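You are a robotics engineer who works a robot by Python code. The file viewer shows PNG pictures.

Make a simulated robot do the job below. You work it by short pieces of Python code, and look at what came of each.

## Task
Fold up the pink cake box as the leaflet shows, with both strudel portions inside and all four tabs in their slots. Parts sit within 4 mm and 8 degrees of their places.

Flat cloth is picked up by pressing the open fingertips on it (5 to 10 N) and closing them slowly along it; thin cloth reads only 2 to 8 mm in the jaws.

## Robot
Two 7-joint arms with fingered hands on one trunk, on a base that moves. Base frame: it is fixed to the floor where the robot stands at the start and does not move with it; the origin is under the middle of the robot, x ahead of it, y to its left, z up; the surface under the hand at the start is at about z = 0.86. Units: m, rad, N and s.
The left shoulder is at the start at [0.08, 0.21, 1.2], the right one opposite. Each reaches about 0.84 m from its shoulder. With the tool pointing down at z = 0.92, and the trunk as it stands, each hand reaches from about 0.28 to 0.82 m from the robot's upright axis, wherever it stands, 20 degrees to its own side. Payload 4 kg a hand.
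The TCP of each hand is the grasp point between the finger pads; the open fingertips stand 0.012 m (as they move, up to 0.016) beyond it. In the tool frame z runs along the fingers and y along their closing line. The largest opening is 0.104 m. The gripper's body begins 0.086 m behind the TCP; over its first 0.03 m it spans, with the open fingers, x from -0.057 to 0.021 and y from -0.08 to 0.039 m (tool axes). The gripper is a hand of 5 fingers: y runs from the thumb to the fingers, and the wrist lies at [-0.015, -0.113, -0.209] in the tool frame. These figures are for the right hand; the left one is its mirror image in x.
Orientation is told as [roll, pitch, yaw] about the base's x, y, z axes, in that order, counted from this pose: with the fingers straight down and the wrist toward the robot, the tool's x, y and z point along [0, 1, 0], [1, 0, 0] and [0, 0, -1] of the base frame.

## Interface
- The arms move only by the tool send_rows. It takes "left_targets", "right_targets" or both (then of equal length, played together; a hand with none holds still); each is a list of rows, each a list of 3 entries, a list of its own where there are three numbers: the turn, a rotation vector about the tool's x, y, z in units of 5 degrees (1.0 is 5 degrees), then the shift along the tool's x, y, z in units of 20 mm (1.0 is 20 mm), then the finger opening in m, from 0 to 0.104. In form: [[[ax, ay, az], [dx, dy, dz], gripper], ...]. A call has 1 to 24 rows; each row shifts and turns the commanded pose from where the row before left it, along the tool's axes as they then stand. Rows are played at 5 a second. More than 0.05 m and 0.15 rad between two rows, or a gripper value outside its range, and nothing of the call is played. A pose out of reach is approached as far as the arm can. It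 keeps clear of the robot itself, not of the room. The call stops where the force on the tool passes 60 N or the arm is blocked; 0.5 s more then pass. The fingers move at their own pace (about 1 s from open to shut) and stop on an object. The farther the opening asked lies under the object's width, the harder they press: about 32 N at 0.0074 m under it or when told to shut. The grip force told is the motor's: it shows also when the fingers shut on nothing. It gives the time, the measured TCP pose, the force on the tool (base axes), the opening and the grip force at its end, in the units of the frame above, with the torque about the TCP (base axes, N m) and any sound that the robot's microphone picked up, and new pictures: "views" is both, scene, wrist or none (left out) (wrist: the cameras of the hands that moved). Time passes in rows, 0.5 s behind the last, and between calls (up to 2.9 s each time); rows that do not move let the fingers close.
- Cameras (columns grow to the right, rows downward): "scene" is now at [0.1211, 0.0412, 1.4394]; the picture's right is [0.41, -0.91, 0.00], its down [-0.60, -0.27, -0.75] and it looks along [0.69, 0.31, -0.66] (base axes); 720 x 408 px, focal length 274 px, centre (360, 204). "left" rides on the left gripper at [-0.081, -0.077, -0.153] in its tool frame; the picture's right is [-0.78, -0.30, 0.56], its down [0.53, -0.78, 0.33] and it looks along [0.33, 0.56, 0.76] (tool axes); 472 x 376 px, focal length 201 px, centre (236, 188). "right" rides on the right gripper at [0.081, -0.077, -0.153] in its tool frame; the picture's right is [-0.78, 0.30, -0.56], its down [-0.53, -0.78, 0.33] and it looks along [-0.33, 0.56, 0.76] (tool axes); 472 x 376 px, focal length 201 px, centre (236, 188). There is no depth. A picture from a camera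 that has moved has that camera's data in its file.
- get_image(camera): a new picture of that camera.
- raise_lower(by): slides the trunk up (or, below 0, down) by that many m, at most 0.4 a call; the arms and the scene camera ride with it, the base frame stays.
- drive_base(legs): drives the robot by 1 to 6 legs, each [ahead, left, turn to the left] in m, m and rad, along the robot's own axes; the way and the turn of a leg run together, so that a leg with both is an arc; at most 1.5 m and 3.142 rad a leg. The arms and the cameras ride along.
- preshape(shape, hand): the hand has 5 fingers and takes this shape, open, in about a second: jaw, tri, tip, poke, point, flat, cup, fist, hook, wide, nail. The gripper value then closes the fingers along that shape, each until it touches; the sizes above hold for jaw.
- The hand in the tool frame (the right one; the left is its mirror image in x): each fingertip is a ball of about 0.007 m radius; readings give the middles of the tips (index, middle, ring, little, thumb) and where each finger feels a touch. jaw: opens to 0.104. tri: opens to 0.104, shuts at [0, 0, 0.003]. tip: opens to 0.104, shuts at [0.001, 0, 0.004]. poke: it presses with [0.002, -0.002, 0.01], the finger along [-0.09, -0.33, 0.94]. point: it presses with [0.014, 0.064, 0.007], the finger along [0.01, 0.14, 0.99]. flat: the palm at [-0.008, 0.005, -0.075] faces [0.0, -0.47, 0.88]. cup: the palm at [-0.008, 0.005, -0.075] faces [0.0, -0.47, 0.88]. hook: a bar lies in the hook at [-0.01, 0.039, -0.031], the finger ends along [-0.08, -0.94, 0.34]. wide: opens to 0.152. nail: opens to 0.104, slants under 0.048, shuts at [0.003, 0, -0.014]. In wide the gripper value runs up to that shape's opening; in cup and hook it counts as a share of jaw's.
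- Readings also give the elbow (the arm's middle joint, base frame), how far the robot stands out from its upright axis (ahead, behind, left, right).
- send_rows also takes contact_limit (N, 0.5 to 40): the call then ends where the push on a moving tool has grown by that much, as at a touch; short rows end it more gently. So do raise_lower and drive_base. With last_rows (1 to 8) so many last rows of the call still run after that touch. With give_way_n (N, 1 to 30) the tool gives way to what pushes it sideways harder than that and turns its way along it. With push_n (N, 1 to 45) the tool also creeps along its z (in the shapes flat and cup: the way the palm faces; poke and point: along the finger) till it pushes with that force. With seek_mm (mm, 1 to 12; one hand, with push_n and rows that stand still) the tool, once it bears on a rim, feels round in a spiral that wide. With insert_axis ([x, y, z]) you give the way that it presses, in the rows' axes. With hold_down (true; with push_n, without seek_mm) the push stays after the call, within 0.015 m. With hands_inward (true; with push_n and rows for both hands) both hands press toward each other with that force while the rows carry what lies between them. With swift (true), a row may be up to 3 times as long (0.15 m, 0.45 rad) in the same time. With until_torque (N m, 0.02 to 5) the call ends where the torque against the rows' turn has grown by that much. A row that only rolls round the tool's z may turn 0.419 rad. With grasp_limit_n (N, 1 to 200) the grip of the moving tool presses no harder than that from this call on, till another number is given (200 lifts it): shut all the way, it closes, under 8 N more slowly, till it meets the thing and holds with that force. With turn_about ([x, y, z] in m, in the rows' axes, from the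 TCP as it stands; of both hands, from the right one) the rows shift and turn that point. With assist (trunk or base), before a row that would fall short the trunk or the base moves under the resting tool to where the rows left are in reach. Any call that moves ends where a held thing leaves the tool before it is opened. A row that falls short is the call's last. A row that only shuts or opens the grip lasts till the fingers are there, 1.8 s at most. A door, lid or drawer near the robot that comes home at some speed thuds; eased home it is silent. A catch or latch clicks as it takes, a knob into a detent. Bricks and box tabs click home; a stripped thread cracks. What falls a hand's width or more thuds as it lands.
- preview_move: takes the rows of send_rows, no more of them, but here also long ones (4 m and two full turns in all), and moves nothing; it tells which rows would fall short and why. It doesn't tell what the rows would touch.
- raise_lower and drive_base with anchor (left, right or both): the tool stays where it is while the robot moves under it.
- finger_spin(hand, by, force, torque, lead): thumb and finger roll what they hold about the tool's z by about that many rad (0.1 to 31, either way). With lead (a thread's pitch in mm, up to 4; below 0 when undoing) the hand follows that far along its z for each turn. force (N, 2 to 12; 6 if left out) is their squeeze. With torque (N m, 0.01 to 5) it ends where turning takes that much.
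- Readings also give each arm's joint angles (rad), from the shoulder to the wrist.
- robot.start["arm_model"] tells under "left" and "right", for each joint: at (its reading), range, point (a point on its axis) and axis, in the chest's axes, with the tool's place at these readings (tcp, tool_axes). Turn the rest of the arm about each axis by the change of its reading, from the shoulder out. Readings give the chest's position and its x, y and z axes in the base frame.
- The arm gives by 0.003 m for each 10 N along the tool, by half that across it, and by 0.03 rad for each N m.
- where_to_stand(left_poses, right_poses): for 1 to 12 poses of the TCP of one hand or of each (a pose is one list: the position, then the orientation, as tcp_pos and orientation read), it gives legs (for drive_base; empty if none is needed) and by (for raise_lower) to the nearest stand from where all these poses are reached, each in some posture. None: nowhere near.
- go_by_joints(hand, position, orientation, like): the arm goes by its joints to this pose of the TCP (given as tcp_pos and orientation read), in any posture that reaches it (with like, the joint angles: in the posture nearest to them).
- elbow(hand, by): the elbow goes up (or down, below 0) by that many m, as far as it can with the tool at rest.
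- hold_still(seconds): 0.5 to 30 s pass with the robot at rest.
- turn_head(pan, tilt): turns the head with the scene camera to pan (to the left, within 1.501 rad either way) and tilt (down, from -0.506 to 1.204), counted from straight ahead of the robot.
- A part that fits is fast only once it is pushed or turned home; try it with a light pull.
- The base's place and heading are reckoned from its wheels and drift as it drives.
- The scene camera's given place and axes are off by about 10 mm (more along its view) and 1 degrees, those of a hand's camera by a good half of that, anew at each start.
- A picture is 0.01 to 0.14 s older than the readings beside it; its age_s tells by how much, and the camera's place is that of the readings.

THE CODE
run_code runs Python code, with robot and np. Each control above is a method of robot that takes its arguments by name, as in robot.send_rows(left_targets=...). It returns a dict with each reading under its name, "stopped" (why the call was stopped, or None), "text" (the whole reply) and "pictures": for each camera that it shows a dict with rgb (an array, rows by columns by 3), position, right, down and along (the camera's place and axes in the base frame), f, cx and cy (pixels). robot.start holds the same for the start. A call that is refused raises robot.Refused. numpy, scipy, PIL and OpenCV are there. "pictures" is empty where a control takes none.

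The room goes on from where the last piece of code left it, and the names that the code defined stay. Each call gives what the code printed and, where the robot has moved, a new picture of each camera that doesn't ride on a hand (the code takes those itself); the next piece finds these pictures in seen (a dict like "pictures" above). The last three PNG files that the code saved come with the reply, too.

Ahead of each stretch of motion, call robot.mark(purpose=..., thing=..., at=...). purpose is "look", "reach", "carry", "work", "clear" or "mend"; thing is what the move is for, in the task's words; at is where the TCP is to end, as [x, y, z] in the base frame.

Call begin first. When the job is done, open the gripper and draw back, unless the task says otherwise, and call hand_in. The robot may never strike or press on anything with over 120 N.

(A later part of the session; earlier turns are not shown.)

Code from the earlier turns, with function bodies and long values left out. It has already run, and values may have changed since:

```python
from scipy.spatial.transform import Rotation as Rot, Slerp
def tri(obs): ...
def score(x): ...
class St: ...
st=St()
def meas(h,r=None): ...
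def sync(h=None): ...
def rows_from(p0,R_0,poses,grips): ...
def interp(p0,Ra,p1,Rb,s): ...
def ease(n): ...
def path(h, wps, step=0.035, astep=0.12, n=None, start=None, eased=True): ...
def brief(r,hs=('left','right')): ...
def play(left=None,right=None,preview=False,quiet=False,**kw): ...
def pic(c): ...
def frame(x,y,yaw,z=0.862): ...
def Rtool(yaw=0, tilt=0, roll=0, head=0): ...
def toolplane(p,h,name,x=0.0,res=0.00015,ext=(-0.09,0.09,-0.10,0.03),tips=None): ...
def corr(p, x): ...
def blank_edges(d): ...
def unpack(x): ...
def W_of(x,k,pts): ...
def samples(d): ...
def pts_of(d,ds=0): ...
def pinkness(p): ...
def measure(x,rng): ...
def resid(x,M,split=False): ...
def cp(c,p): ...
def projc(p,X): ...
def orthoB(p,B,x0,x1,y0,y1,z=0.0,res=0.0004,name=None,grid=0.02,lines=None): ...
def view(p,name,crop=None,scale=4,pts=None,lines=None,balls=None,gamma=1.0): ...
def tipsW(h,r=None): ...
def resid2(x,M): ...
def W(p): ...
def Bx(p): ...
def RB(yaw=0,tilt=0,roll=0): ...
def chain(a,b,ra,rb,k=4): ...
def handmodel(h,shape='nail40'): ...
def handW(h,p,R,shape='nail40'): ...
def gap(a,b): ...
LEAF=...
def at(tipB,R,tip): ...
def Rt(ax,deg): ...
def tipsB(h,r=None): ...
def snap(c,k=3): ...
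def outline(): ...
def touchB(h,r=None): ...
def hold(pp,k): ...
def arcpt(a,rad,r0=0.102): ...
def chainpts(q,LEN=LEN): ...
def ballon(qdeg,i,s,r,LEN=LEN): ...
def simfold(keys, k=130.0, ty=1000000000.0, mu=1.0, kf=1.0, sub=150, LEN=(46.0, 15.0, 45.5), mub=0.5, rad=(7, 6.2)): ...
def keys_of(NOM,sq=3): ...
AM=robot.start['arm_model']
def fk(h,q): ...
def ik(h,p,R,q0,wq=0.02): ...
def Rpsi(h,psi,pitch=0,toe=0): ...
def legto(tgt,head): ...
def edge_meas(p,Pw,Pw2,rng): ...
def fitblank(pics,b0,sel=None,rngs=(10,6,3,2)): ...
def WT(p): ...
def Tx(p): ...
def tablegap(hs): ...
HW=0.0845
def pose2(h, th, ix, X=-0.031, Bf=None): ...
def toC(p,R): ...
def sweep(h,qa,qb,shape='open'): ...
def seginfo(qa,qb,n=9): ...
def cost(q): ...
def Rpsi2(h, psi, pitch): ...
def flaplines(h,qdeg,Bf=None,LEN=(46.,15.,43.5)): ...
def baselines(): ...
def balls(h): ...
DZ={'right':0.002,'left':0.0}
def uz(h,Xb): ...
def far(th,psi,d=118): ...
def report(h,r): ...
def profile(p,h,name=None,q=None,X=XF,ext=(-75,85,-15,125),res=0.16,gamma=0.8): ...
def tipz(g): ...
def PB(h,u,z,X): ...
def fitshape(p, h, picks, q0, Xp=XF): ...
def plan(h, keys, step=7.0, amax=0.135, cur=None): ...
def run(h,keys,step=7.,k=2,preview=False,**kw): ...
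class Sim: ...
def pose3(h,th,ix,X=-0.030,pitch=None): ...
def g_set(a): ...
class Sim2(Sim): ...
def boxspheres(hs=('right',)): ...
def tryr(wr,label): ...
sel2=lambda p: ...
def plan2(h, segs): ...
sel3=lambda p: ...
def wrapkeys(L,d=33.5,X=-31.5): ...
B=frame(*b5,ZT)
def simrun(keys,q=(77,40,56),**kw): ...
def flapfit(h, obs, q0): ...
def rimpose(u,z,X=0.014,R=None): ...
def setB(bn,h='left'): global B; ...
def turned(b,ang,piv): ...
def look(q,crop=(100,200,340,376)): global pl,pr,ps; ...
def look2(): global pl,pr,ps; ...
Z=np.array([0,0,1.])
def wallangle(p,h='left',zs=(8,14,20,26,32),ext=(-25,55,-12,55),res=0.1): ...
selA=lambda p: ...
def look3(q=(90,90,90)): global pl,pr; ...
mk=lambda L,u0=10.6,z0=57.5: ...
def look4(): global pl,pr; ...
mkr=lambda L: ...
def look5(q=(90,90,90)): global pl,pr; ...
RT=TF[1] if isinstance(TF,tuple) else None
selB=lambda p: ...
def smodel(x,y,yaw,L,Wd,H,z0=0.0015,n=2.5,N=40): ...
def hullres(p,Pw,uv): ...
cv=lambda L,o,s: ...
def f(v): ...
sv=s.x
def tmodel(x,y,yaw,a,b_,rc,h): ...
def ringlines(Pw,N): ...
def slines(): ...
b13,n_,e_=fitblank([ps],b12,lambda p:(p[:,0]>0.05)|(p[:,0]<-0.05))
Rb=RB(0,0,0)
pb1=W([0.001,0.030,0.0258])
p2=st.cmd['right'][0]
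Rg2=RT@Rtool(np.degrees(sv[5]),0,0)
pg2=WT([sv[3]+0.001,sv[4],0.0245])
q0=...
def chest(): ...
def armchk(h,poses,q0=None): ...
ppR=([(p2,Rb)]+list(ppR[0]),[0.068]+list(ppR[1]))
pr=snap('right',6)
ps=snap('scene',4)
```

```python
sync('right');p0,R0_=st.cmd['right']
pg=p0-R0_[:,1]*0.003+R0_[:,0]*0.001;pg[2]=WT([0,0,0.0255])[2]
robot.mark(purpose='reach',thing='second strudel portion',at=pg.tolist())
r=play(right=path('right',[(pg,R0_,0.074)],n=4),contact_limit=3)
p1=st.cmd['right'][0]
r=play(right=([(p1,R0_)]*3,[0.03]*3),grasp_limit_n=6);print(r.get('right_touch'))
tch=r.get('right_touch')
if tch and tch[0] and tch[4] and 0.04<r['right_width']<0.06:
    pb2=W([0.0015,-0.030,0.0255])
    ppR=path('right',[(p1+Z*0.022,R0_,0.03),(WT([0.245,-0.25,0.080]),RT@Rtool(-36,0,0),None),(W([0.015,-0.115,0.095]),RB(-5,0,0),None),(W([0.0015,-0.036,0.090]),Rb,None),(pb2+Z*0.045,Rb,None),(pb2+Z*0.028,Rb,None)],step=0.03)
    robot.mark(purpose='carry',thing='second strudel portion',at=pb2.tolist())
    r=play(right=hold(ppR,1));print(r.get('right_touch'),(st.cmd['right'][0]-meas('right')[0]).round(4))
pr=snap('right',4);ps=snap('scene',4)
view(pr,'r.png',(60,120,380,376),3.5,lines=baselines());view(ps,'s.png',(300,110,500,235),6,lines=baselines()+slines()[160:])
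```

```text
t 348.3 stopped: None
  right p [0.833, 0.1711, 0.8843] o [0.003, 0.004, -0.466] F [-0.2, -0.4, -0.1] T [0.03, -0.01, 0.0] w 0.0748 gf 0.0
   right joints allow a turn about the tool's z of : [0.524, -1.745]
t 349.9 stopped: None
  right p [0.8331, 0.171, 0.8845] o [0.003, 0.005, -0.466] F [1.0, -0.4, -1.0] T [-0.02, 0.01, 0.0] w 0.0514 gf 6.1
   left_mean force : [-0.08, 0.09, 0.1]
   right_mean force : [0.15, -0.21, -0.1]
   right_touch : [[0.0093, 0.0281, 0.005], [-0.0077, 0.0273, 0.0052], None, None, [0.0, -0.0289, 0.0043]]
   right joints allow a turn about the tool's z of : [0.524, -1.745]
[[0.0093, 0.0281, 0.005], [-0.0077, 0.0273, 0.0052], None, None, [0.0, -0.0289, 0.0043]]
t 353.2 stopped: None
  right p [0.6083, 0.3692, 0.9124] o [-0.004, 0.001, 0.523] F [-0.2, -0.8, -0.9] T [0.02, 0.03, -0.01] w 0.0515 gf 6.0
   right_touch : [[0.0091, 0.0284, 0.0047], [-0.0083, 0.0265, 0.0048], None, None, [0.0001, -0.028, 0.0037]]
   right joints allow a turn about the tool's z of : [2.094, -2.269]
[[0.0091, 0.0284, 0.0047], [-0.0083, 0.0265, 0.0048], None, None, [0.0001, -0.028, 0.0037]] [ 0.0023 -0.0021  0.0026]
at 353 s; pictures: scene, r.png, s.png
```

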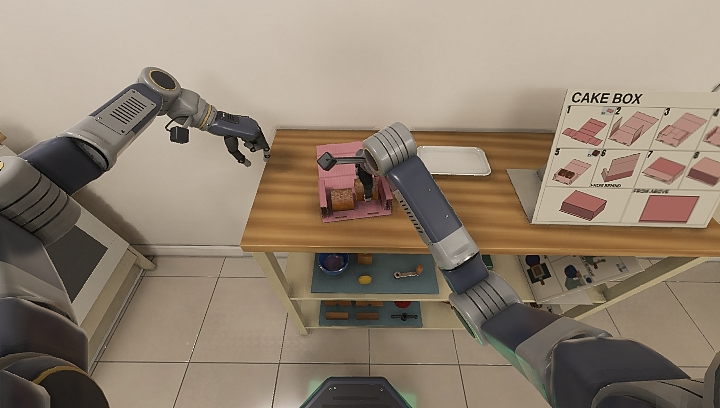

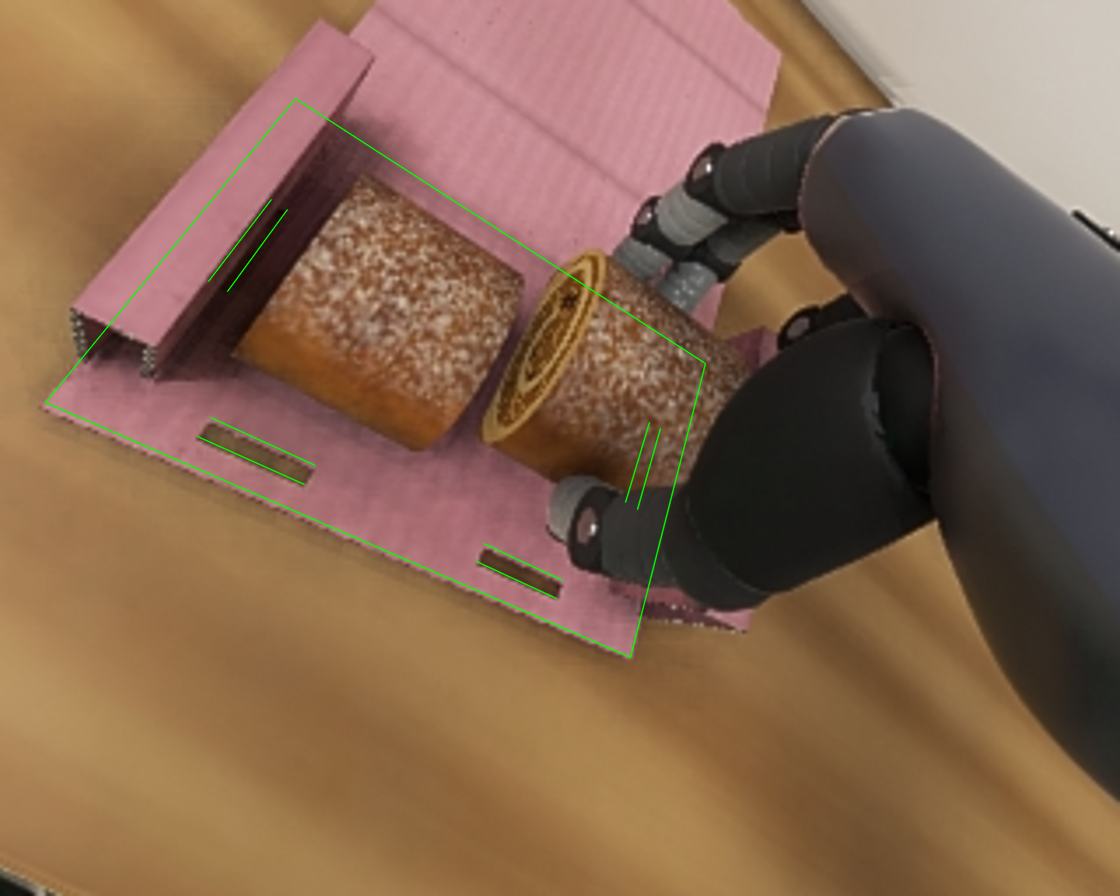

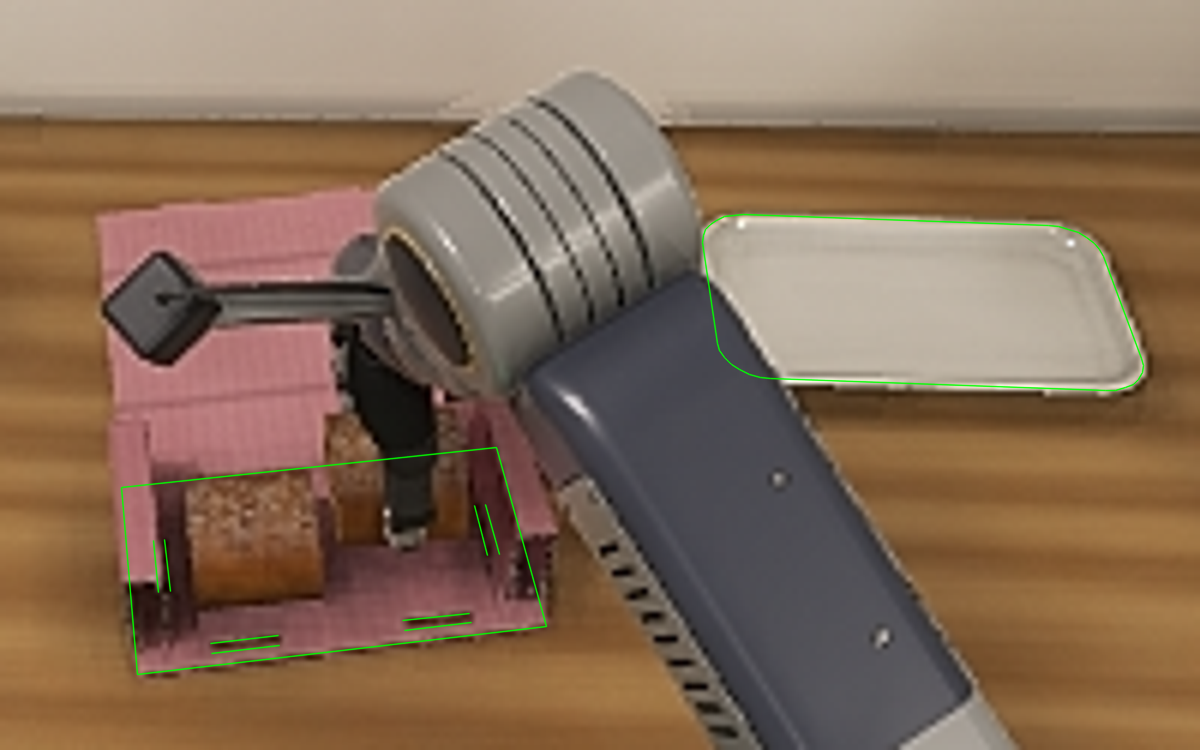

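```python
sync('right');pb2=W([0.0008,-0.0298,0.0232]);Rb=st.cmd['right'][1]
r=play(right=([(pb2+Z*0.014,Rb),(pb2+Z*0.006,Rb),(pb2+Z*0.002,Rb),(pb2-Z*0.001,Rb),(pb2-Z*0.004,Rb)],[0.03]*5),contact_limit=2)
print(Bx(meas('right')[0]).round(4))
p2=st.cmd['right'][0]
robot.mark(purpose='clear',thing='second strudel portion',at=(p2+Z*0.05).tolist())
r=play(right=([(p2,Rb),(p2+Z*0.006,Rb),(p2+Z*0.025,Rb),(W([0.0,-0.022,0.066]),Rb),(W([0.0,-0.005,0.076]),Rb)],[0.070,0.074,0.085,0.104,0.104]),grasp_limit_n=200)
robot.mark(purpose='reach',thing='left wall of the cake box',at=W([0,0.0765,0.034]).tolist())
r=robot.preshape(shape='tip',hand='right');st.r=r
r=robot.preshape(shape='flat',hand='left');st.r=r;print(r['text'])
sync();st.grip['left']=0.104
pr=snap('right',4);ps=snap('scene',4);pl=snap('left',3)
view(pr,'r.png',(60,120,380,376),3.5,lines=baselines());view(ps,'s.png',(150,60,450,240),4,lines=baselines());view(pl,'l.png',None,2,lines=baselines())
```

```text
t 355.5 stopped: stopped in row 5 (right hand): the force on the tool changed by as much as was asked; the commanded pose now lies on the row's line, as far along as the tool got
  right p [0.6114, 0.3651, 0.8826] o [-0.003, -0.001, 0.523] F [0.5, -0.4, 0.0] T [0.0, -0.03, 0.02] w 0.0515 gf 5.9
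   right_touch : [[0.0083, 0.0272, 0.0054], [-0.0078, 0.0271, 0.0054], None, None, [-0.0014, -0.0289, 0.0042]]
   right joints allow a turn about the tool's z of : [2.094, -2.269]
   stopped in row 5 (right hand) : the force on the tool changed by as much as was asked; the commanded pose now lies on the row's line, as far along as the tool got
[ 0.0012 -0.0321  0.0211]
t 357.0 stopped: None
  right p [0.5993, 0.3884, 0.9383] o [-0.003, -0.001, 0.523] F [0.1, -0.2, -0.8] T [0.03, 0.02, 0.02] w 0.0948 gf 0.0
   right joints allow a turn about the tool's z of : [1.92, -2.269]
clock: 358.9
left_tcp_pos: [0.5782, 0.6552, 0.9293]
left_orientation: [0.001, -0.092, -0.876]
left_wrist_force: [0.2, 0.3, -0.7]
left_torque: [0.01, -0.03, -0.05]
left_width: 0.096
left_gripper_force: 0.0
left_shape: flat
left_fingertips: [[-0.0111, 0.0915, -0.0199], [0.0116, 0.1031, -0.0168], [0.0326, 0.091, -0.0178], [0.0555, 0.0683, -0.0274], [-0.045, 0.0533, -0.0447]]
left_joint angles: [0.648, 1.424, -1.517, 0.634, 2.164, -1.293, -1.393]
left_elbow: [0.2167, 0.6735, 1.1502]
right_tcp_pos: [0.5994, 0.3886, 0.9385]
right_orientation: [-0.003, -0.001, 0.523]
right_wrist_force: [0.0, 0.2, 0.1]
right_torque: [-0.04, 0.03, 0.03]
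right_width: 0.0978
right_gripper_force: 0.1
right_shape: tip
right_fingertips: [[0.0002, 0.0584, 0.0018], [-0.0087, -0.0042, -0.047], [-0.0252, -0.007, -0.0546], [-0.0368, -0.0083, -0.0621], [-0.0005, -0.0591, 0.001]]
right_joint angles: [-0.112, 0.77, -0.515, 1.494, 0.08, -1.587, 0.478]
right_elbow: [0.4044, 0.0962, 0.9687]
trunk travel left (down, up): [-0.572, 0.268]
robot x, y, heading: [0.0776, 0.1806, 0.364]
stands out: [0.719, 0.27, 0.471, 0.28]
chest position: [0.0798, 0.1852, 1.1962]
chest axes: [[0.9335, 0.3585, -0.0033], [-0.3585, 0.9335, -0.001], [0.0027, 0.0021, 1.0]]
head pan, tilt: [0.002, 0.902]
at 360 s; pictures: scene, r.png, s.png, l.png
```

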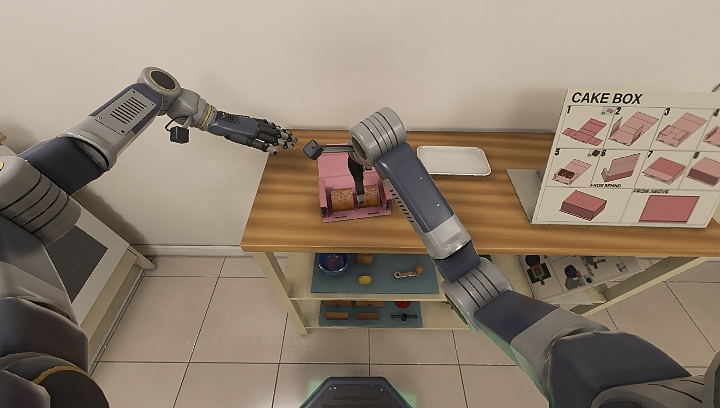

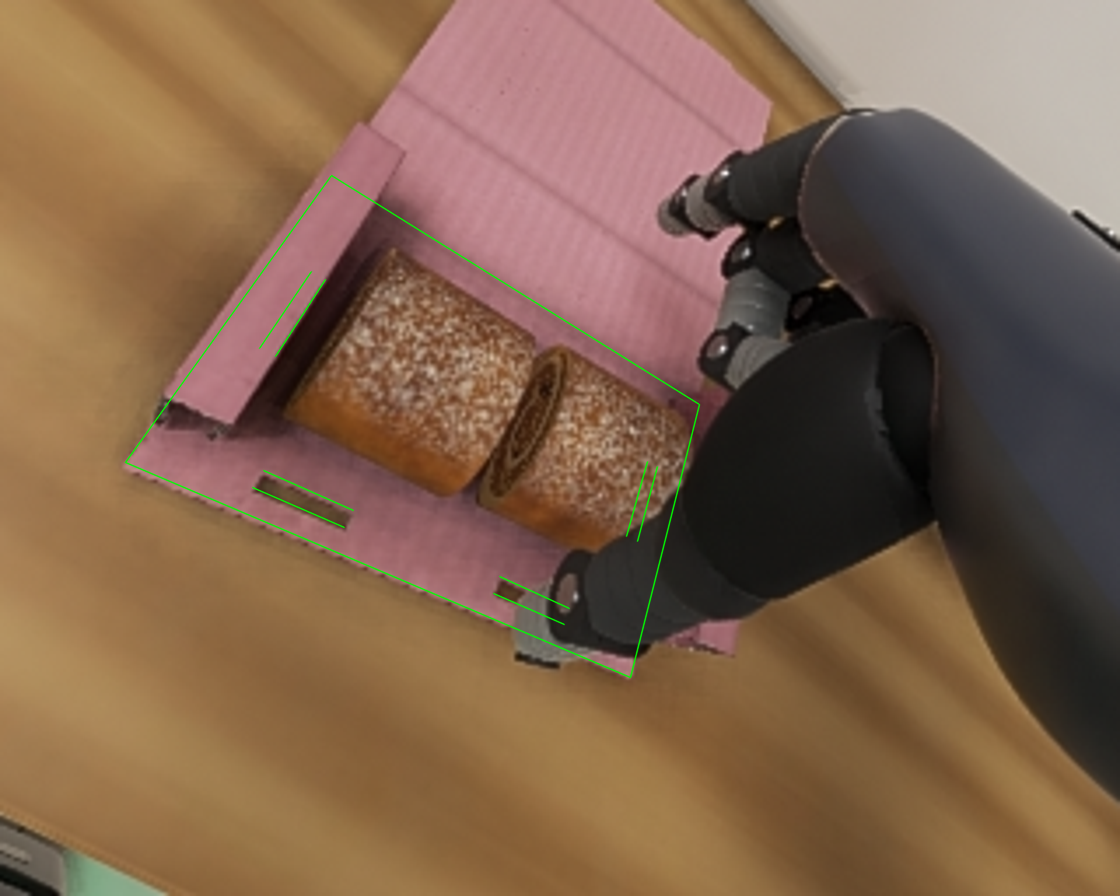

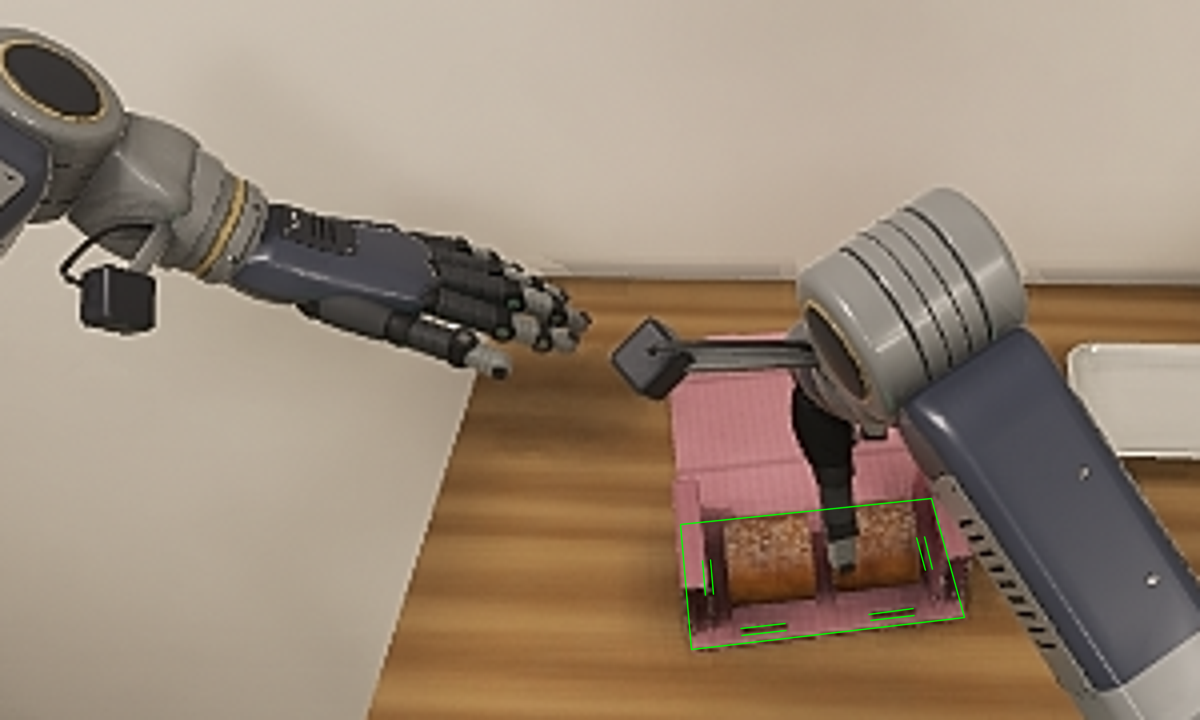

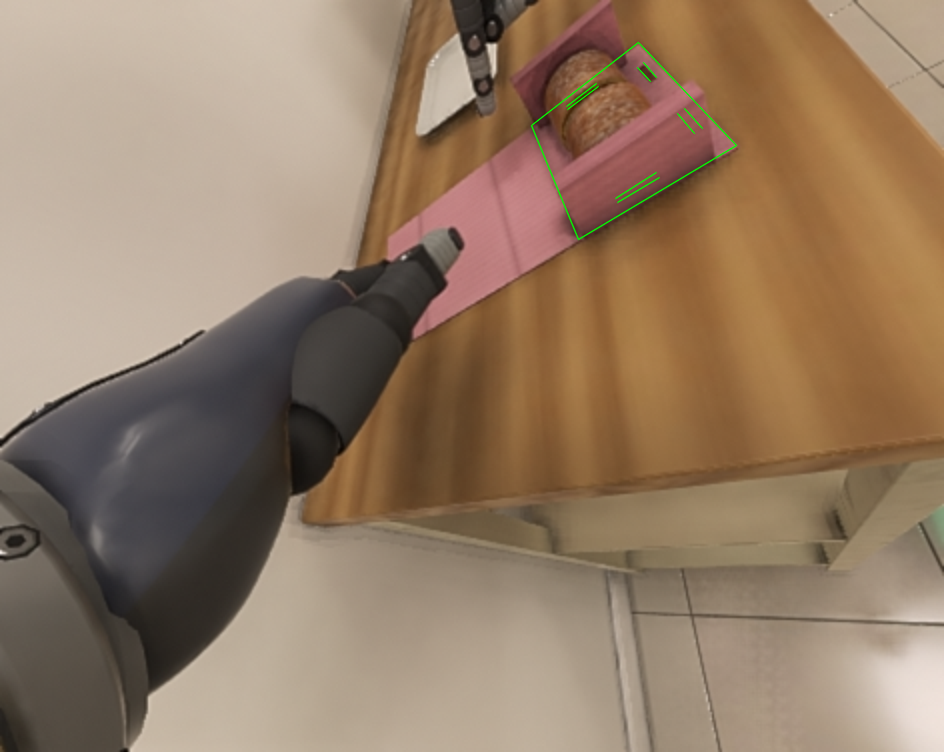

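```python
b14,n_,e_=fitblank([ps,pr,pl],b13,lambda p:(p[:,0]>0.05)|(p[:,0]<-0.05));print(b13,b14,n_,e_);setB(b14)
FT=np.array(st.r['left_fingertips']);IXL=FT[0]
RLf=RB(-90,15,0)
def lpose(X,Y,z,R=None):
    R=RLf if R is None else R
    return at([X,Y,z],R,IXL),R
print((Bx(lpose(0.151,0.113,0.0095)[0]+FT@RLf.T)*1000).round(1))
def ballpt(D,E,s,rho=8.):
    a=np.radians(D);b_=np.radians(D+E)
    return np.array([47+49*np.cos(a)+s*np.cos(b_)+rho*np.sin(b_),-1+49*np.sin(a)+s*np.sin(b_)-rho*np.cos(b_)])/1000
arc=[ballpt(*v) for v in ((12,0,55),(30,8,55),(50,15,55),(70,19,55),(90,23,55),(91,45,56),(91,65,57),(91,89,58))];print(np.round(arc,3))
Q=[lpose(0.151,0.113,0.04),lpose(0.151,0.113,0.0095),lpose(0.151,0.0625,0.0095)]+[lpose(a[0],0.0625,a[1]) for a in arc]
play(left=(Q,[0.104]*len(Q)),preview=True)
armchk('left',Q)
Rw=RB(0,0,0);pw=W([0.0004,0.080,0.0455])
def tipbox(a):
    Rx=Rot.from_rotvec(B[1][:,0]*np.radians(a)).as_matrix();c=W([0,-HW,-0.0015]);return c+Rx@(pw-c),Rx@Rw
print(Bx(tipbox(13)[0]))
Rh=RB(15,45,0);ph=W([-0.047,0.008,0.0005])-Rh@[0.002,-0.002,0.003]+Z*0.007
Q=[(pw+Z*0.03,Rw),(pw,Rw),tipbox(13),(pw,Rw),(pw+Z*0.03,Rw),(ph+Z*0.06,Rh),(ph,Rh)]
play(right=(Q,[0.104]*len(Q)),preview=True);armchk('right',Q)
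```

```text
[0.5944 0.3923 0.5207] [0.5941 0.3922 0.5266] 144 0.53
[[151.  113.    9.5]
 [173.7 101.    9.5]
 [194.7 112.9   7.3]
 [217.6 137.4  10.7]
 [117.1 156.3  23.6]]
[[ 0.15   0.013]
 [ 0.138  0.051]
 [ 0.109  0.083]
 [ 0.073  0.1  ]
 [ 0.033  0.102]
 [ 0.011  0.093]
 [-0.003  0.078]
 [-0.012  0.056]]
left hand would fall short: row 1, 2, 3, 4, 5 (row 1: joint 4 at its end (1 is at the shoulder); short by 0.044 m and 0.122 rad; another posture of the arm reaches the last pose; with assist the robot looks for a place from which the rows are in reach)
left fingertips at the last pose, as now bent (base frame): [[0.552, 0.436, 0.919], [0.577, 0.437, 0.92], [0.591, 0.457, 0.922], [0.597, 0.489, 0.928], [0.504, 0.458, 0.934]]
[ 0.31  1.3  -1.39  0.03  2.29 -1.34 -1.87] 0.176 leaf 0.739 elbow [-0.1   0.32  0.25] wrist [0.21 0.33 0.13]
[ 0.31  1.25 -1.39  0.03  2.29 -1.28 -1.92] 0.21 leaf 0.737 elbow [-0.1   0.32  0.24] wrist [0.2  0.33 0.1 ]
[ 0.23  1.25 -1.38  0.03  2.3  -1.23 -1.87] 0.193 leaf 0.695 elbow [-0.09  0.29  0.24] wrist [0.21 0.28 0.1 ]
[ 0.23  1.26 -1.38  0.03  2.3  -1.24 -1.86] 0.186 leaf 0.695 elbow [-0.09  0.29  0.24] wrist [0.21 0.28 0.11]
[ 0.24  1.32 -1.39  0.03  2.3  -1.36 -1.81] 0.096 leaf 0.696 elbow [-0.09  0.3   0.26] wrist [0.22 0.28 0.14]
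[ 0.36  1.34 -1.41  0.28  2.28 -1.4  -1.67] 0.001 leaf 0.692 elbow [-0.1   0.33  0.26] wrist [0.21 0.28 0.17]
[ 0.58  1.33 -1.46  0.7   2.24 -1.28 -1.49] 0.001 leaf 0.682 elbow [-0.13  0.39  0.26] wrist [0.17 0.28 0.19]
[ 0.73  1.3  -1.5   0.98  2.2  -1.19 -1.39] 0.0 leaf 0.675 elbow [-0.16  0.42  0.25] wrist [0.13 0.27 0.19]
[ 0.8   1.28 -1.53  1.09  2.18 -1.14 -1.36] 0.0 leaf 0.672 elbow [-0.18  0.43  0.25] wrist [0.11 0.27 0.18]
[ 0.84  1.25 -1.56  1.15  2.16 -1.11 -1.36] 0.0 leaf 0.671 elbow [-0.19  0.43  0.24] wrist [0.1  0.27 0.17]
[ 0.86  1.2  -1.59  1.16  2.14 -1.08 -1.38] 0.0 leaf 0.671 elbow [-0.2   0.43  0.23] wrist [0.09 0.26 0.14]
[0.0004 0.0652 0.0813]
every row is in reach
right fingertips at the last pose, as now bent (base frame): [[0.578, 0.403, 0.912], [0.529, 0.341, 0.903], [0.535, 0.324, 0.906], [0.539, 0.311, 0.911], [0.519, 0.344, 0.83]]
[-0.32  0.86 -0.55  1.33  0.03 -1.57  0.66] 0.0 leaf 0.351 elbow [-0.15 -0.15  0.13] wrist [0.03 0.06 0.23]
[-0.31  0.81 -0.56  1.31  0.01 -1.5   0.67] 0.0 leaf 0.352 elbow [-0.16 -0.16  0.11] wrist [0.03 0.06 0.2 ]
[-0.22  0.77 -0.45  1.45  0.17 -1.48  0.62] 0.0 leaf 0.341 elbow [-0.17 -0.18  0.11] wrist [0.04 0.02 0.23]
[-0.31  0.81 -0.56  1.31  0.01 -1.5   0.67] 0.0 leaf 0.352 elbow [-0.16 -0.16  0.11] wrist [0.03 0.06 0.2 ]
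[-0.31  0.86 -0.55  1.33  0.03 -1.57  0.66] 0.0 leaf 0.351 elbow [-0.15 -0.15  0.13] wrist [0.03 0.06 0.23]
[-0.14 -0.03 -0.31  1.88 -0.07 -0.43  0.06] 0.001 leaf 0.377 elbow [-0.39 -0.22  0.04] wrist [-0.07 -0.07  0.13]
[-0.14 -0.08 -0.3   1.72 -0.06 -0.21  0.04] 0.0 leaf 0.372 elbow [-0.4  -0.22  0.04] wrist [-0.07 -0.07  0.07]
at 362 s; pictures: scene
```

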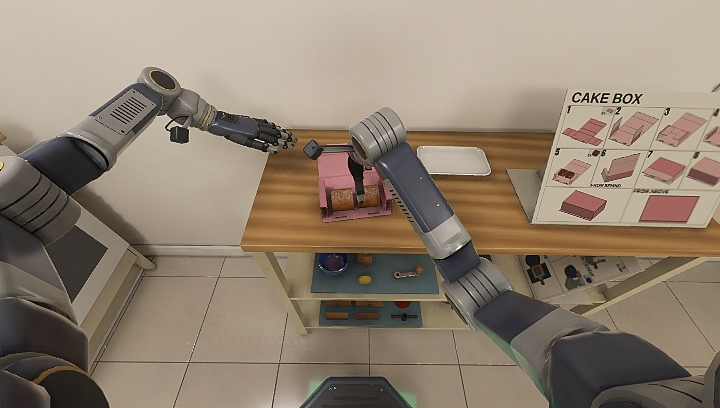

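```python
for yw,X0,tl in ((-76,0.138,15),(-72,0.142,14),(-72,0.135,14)):
    RLf=RB(yw,tl,0)
    print(yw,(Bx(lpose(X0,0.066,0.0105)[0]+FT@RLf.T)*1000).round(1).tolist())
    Q=[lpose(X0,0.108,0.04),lpose(X0,0.108,0.0105),lpose(X0,0.066,0.0105),lpose(0.10,0.066,0.075),lpose(-0.012,0.066,0.056)]
    play(left=(Q,[0.104]*len(Q)),preview=True);armchk('left',Q[1:3])
```

```text
-76 [[138.0, 66.0, 10.5], [162.9, 59.8, 10.5], [180.4, 76.5, 8.3], [196.7, 105.7, 11.7], [94.6, 99.8, 24.6]]
every row is in reach
left fingertips at the last pose, as now bent (base frame): [[0.55, 0.44, 0.919], [0.574, 0.446, 0.92], [0.583, 0.469, 0.923], [0.582, 0.502, 0.928], [0.499, 0.449, 0.934]]
[ 0.5   1.2  -1.42  0.37  2.26 -1.17 -1.64] 0.001 leaf 0.739 elbow [-0.13  0.36  0.22] wrist [0.18 0.33 0.1 ]
[ 0.45  1.19 -1.43  0.42  2.25 -1.09 -1.57] 0.0 leaf 0.699 elbow [-0.12  0.35  0.22] wrist [0.19 0.29 0.1 ]
-72 [[142.0, 66.0, 10.5], [167.3, 61.6, 10.3], [183.6, 79.5, 8.3], [197.8, 109.7, 12.2], [96.5, 96.5, 25.3]]
every row is in reach
left fingertips at the last pose, as now bent (base frame): [[0.55, 0.44, 0.919], [0.574, 0.448, 0.92], [0.581, 0.471, 0.922], [0.578, 0.504, 0.929], [0.499, 0.446, 0.935]]
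[ 0.58  1.19 -1.46  0.53  2.21 -1.06 -1.52] 0.0 leaf 0.733 elbow [-0.14  0.38  0.22] wrist [0.17 0.32 0.1 ]
[ 0.52  1.18 -1.47  0.57  2.2  -0.99 -1.45] 0.0 leaf 0.693 elbow [-0.13  0.37  0.22] wrist [0.18 0.28 0.1 ]
-72 [[135.0, 66.0, 10.5], [160.3, 61.6, 10.3], [176.6, 79.5, 8.3], [190.8, 109.7, 12.2], [89.5, 96.5, 25.3]]
every row is in reach
left fingertips at the last pose, as now bent (base frame): [[0.55, 0.44, 0.919], [0.574, 0.448, 0.92], [0.581, 0.471, 0.922], [0.578, 0.504, 0.929], [0.499, 0.446, 0.935]]
[ 0.62  1.18 -1.47  0.59  2.2  -1.04 -1.49] 0.0 leaf 0.732 elbow [-0.15  0.39  0.22] wrist [0.17 0.32 0.1 ]
[ 0.56  1.18 -1.48  0.63  2.19 -0.97 -1.42] 0.0 leaf 0.691 elbow [-0.14  0.37  0.22] wrist [0.17 0.28 0.1 ]
at 365 s; pictures: scene
```

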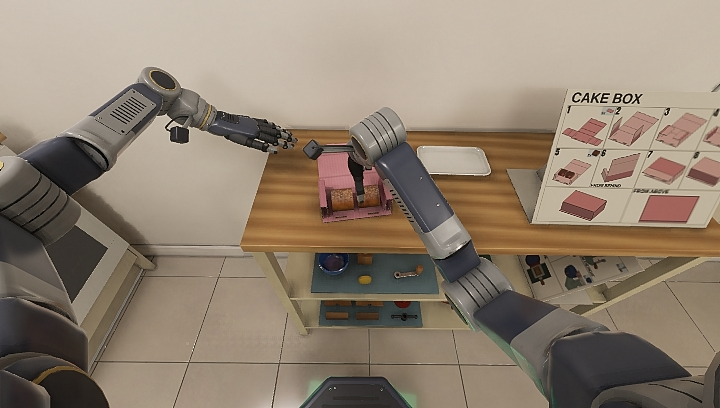

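```python
sync();RLf=RB(-76,15,0)
pre=lpose(0.138,0.106,0.0115)
ppL=path('left',[(pre[0]+Z*0.02+B[1][:,1]*0.006,RLf,0.104),(pre[0],RLf,0.104)],n=9)
pw=W([0.0004,0.080,0.0455+DZ['right']])
ppR=path('right',[(W([0.0004,0.066,0.078]),Rw,0.104),(pw+Z*0.022,Rw,0.104),(pw,Rw,0.104)],n=9)
robot.mark(purpose='reach',thing='left wall and lid of the cake box',at=pw.tolist())
r=play(left=ppL,right=ppR)
print((tipsB('right')[[0,4]]*1000).round(1),(tipsB('left')*1000).round(1))
pr=snap('right',4);pl=snap('left',4)
bl=[(t,0.007) for t in tipsW('right')[[0,4]]]
view(pr,'r.png',(140,150,340,350),4.5,lines=flaplines('left',(90,90,90)));view(pl,'l.png',(150,0,420,220),4,lines=flaplines('left',(90,90,90))+baselines()[:4],balls=bl)
```

```text
t 367.6 stopped: None
  left p [0.6064, 0.6185, 0.8305] o [-0.005, -0.259, -0.803] F [1.2, -0.3, 0.3] T [0.04, 0.0, 0.02] w 0.0002 gf 0.1
  right p [0.5533, 0.4599, 0.9074] o [-0.003, -0.001, 0.523] F [1.0, -0.9, 0.3] T [0.02, -0.02, -0.01] w 0.0978 gf 0.0
   left joints allow a turn about the tool's z of : [0.175, -0.698]
   right joints allow a turn about the tool's z of : [1.571, -2.094]
[[ 57.2  79.1  44.2]
 [-60.3  78.8  44.8]] [[134.6 104.2  13. ]
 [158.4  97.1  13.3]
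 [177.7 112.   15.7]
 [193.1 139.9  23.3]
 [ 95.5 138.6  29.2]]
at 368 s; pictures: scene, r.png, l.png
```

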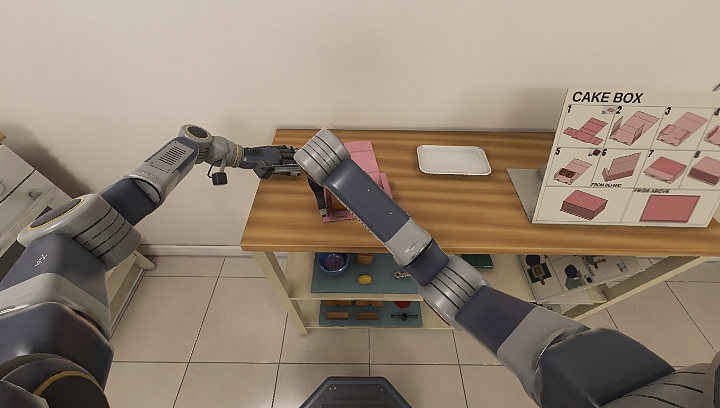

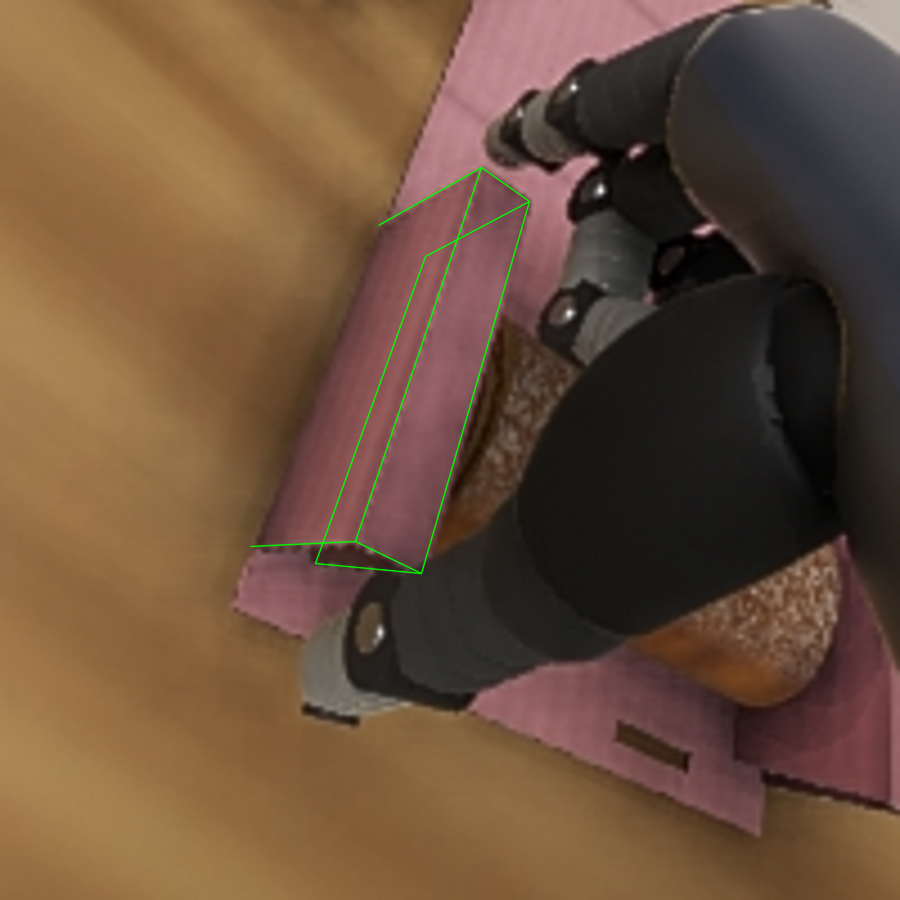

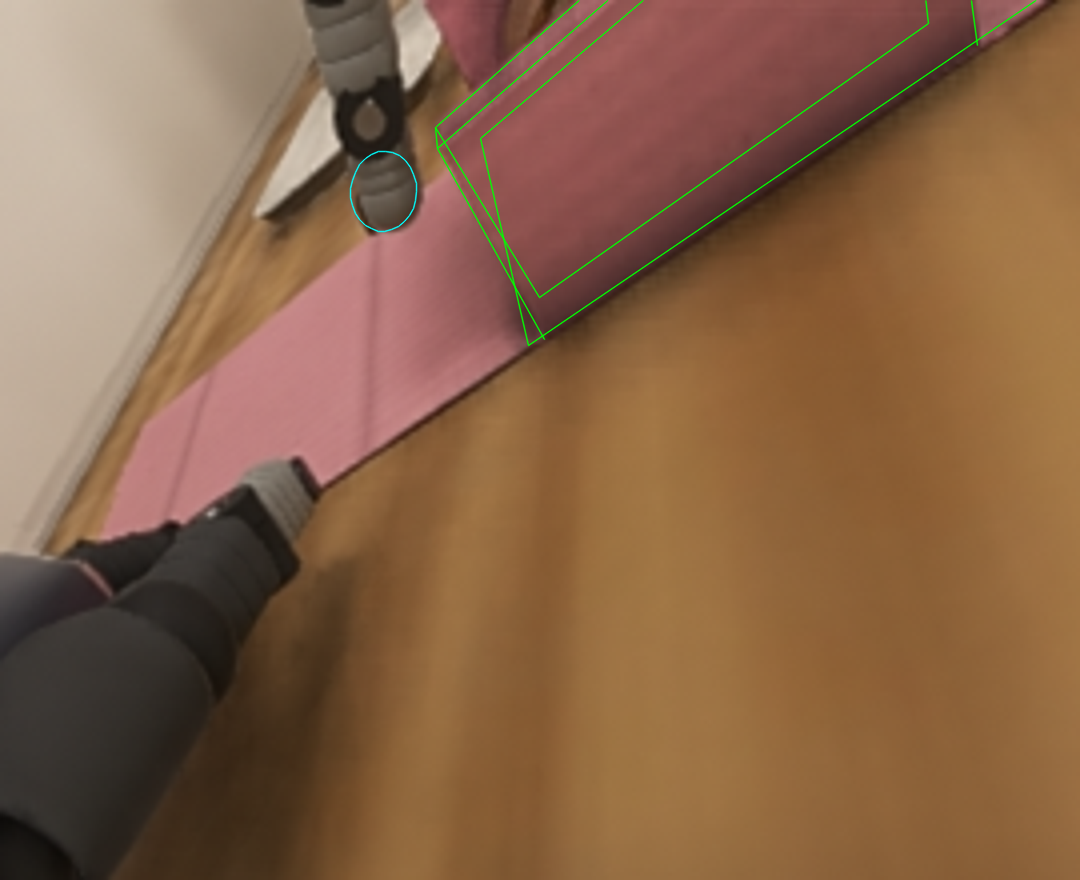

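```python
print(IXL,FT,DZ)
ps=robot.get_image(camera='scene')
print(ps.keys())
```

```text
[-0.0111  0.0915 -0.0199] [[-0.0111  0.0915 -0.0199]
 [ 0.0116  0.1031 -0.0168]
 [ 0.0326  0.091  -0.0178]
 [ 0.0555  0.0683 -0.0274]
 [-0.045   0.0533 -0.0447]] {'right': 0.0012, 'left': 0.0}
dict_keys(['stopped', 'text', 'taken', 'pictures'])
at 370 s; pictures: none, as the robot has not moved
```

```python
pS=snap('scene');pL=snap('left');pR=snap('right')
view(pS,'s.png',crop=(200,80,560,380),scale=3,lines=baselines())
view(pL,'l.png',scale=2.2,lines=baselines())
view(pR,'r.png',scale=2.2,lines=baselines())
print(st.r['text'])
print((tipsB('right')*1000).round(1));print((tipsB('left')*1000).round(1))
```

```text
clock: 367.6
left_tcp_pos: [0.6064, 0.6185, 0.8305]
left_orientation: [-0.005, -0.259, -0.803]
left_wrist_force: [1.2, -0.3, 0.3]
left_torque: [0.04, 0.0, 0.02]
left_width: 0.0002
left_gripper_force: 0.1
left_shape: flat
left_fingertips: [[-0.0105, 0.0937, -0.0206], [0.0109, 0.1059, -0.0178], [0.0332, 0.097, -0.0228], [0.0547, 0.0763, -0.0362], [-0.0404, 0.0565, -0.0471]]
left_joint angles: [0.541, 1.192, -1.426, 0.456, 2.229, -1.145, -1.595]
left_elbow: [0.2338, 0.6389, 1.0802]
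right_tcp_pos: [0.5533, 0.4599, 0.9074]
right_orientation: [-0.003, -0.001, 0.523]
right_wrist_force: [1.0, -0.9, 0.3]
right_torque: [0.02, -0.02, -0.01]
right_width: 0.0978
right_gripper_force: 0.0
right_shape: tip
right_fingertips: [[0.0002, 0.0584, 0.0018], [-0.0087, -0.0042, -0.047], [-0.0252, -0.007, -0.0546], [-0.0368, -0.0083, -0.0621], [-0.0005, -0.0591, 0.001]]
right_joint angles: [-0.309, 0.796, -0.553, 1.339, 0.0, -1.518, 0.667]
right_elbow: [0.3912, 0.1374, 0.9734]
left joints allow a turn about the tool's z of: [0.175, -0.698]
right joints allow a turn about the tool's z of: [1.571, -2.094]
trunk travel left (down, up): [-0.572, 0.268]
robot x, y, heading: [0.0776, 0.1806, 0.364]
stands out: [0.736, 0.27, 0.441, 0.29]
chest position: [0.0803, 0.1868, 1.1946]
chest axes: [[0.9335, 0.3585, -0.0032], [-0.3585, 0.9335, -0.0012], [0.0026, 0.0022, 1.0]]
head pan, tilt: [0.002, 0.902]
[[ 57.2  79.1  44.2]
 [ -5.5  70.5  92.9]
 [ -8.4  54.1 100.6]
 [ -9.7  42.5 108.1]
 [-60.3  78.8  44.8]]
[[134.6 104.2  13. ]
 [158.4  97.1  13.3]
 [177.7 112.   15.7]
 [193.1 139.9  23.3]
 [ 95.5 138.6  29.2]]
at 373 s; pictures: s.png, l.png, r.png
```

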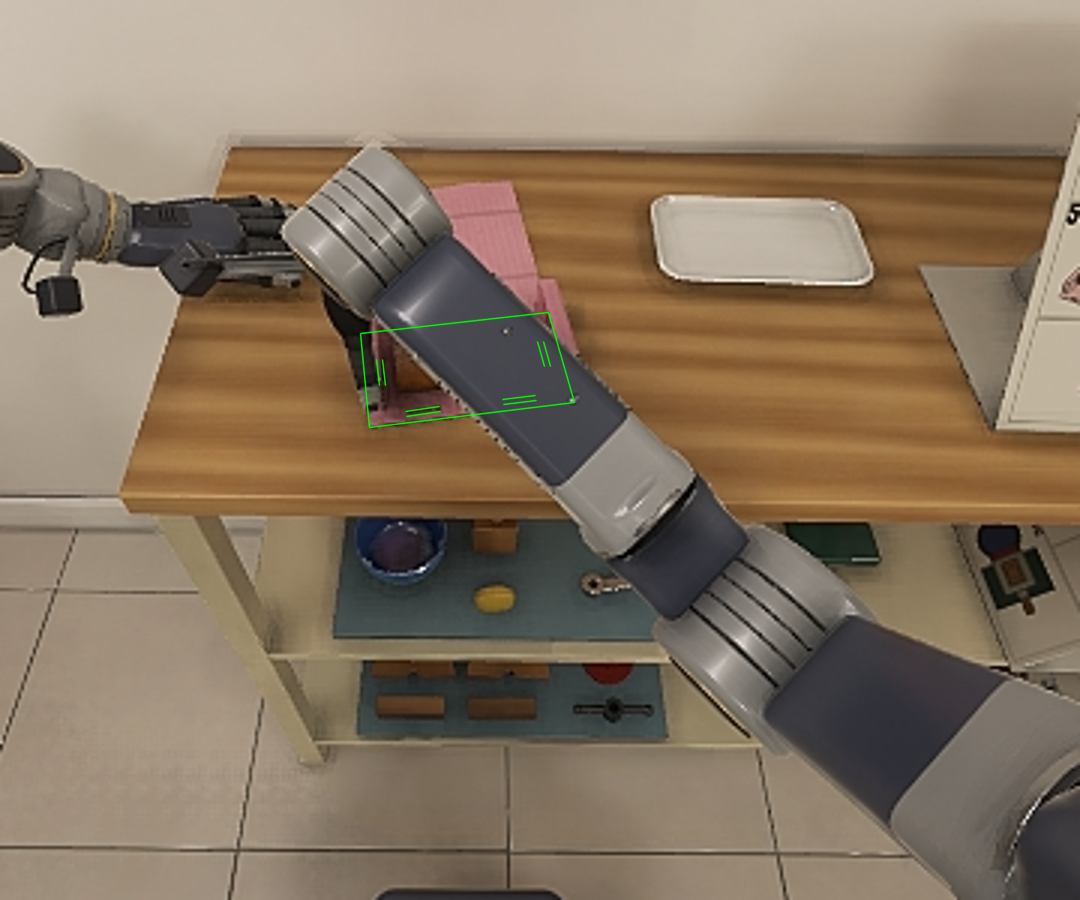

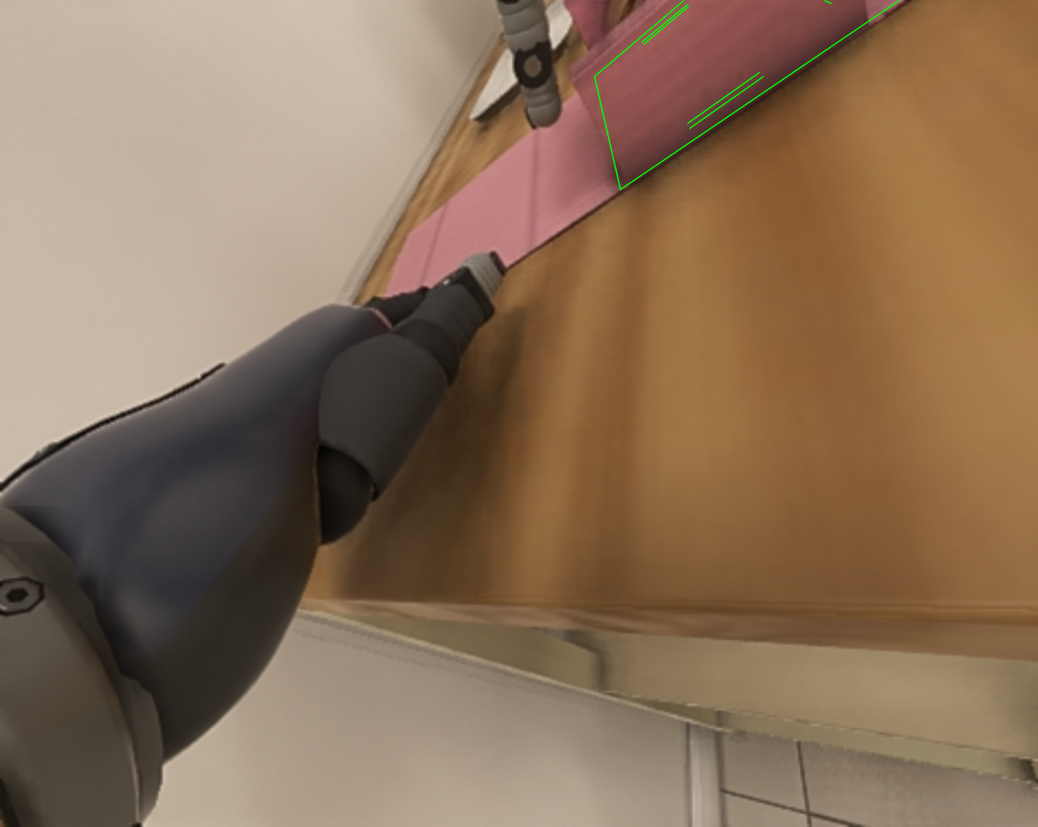

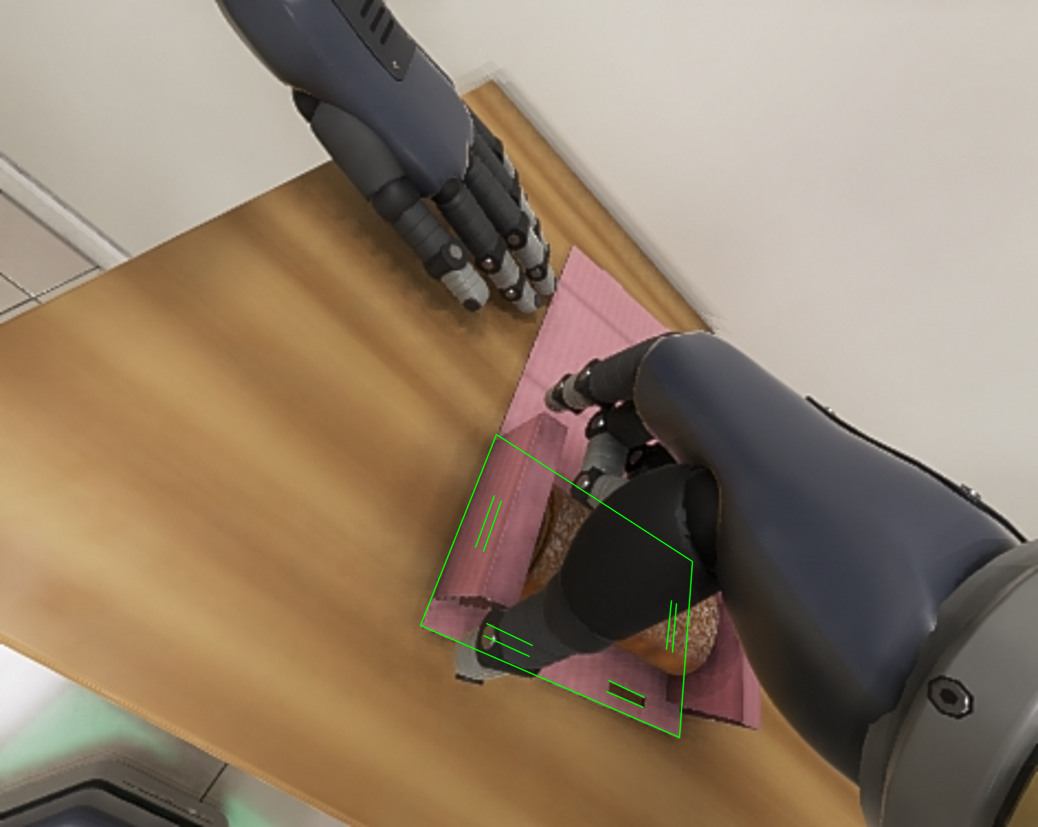

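```python
sync()
pw=st.cmd['right'][0]+B[1]@np.array([0.0015,0.0006,-0.0006]);Rw=RB(0,0,0)
robot.mark(purpose='reach',thing='left side wall of the cake box',at=pw.tolist())
r=play(right=([pw,]*0+[(pw,Rw)]*3,[0.104,0.06,0.06]),grasp_limit_n=6)
print((tipsB('right')*1000).round(1),touchB('right'))
pL=snap('left');pR=snap('right')
view(pL,'l.png',crop=(150,0,472,200),scale=3,lines=baselines())
view(pR,'r.png',crop=(130,130,400,376),scale=4,lines=baselines())
```

```text
t 374.5 stopped: None
  right p [0.553, 0.462, 0.9073] o [-0.001, 0.0, 0.524] F [1.1, 0.2, -0.2] T [0.0, 0.01, -0.01] w 0.0804 gf 6.1
   left_mean force : [0.02, 0.24, 0.01]
   right_mean force : [-0.05, 0.15, -0.24]
   right_touch : [[0.0002, 0.0441, 0.0008], None, None, None, [-0.0008, -0.042, 0.0024]]
   right joints allow a turn about the tool's z of : [1.571, -2.094]
[[ 49.   80.6  41.5]
 [ -3.1  71.4  99.3]
 [ -8.4  56.6 106.9]
 [ -9.5  44.7 111.2]
 [-47.5  80.2  42.8]] [array([0.0436, 0.0811, 0.045 ]), None, None, None, array([-0.0425,  0.0803,  0.0434])]
at 374 s; pictures: scene, l.png, r.png
```

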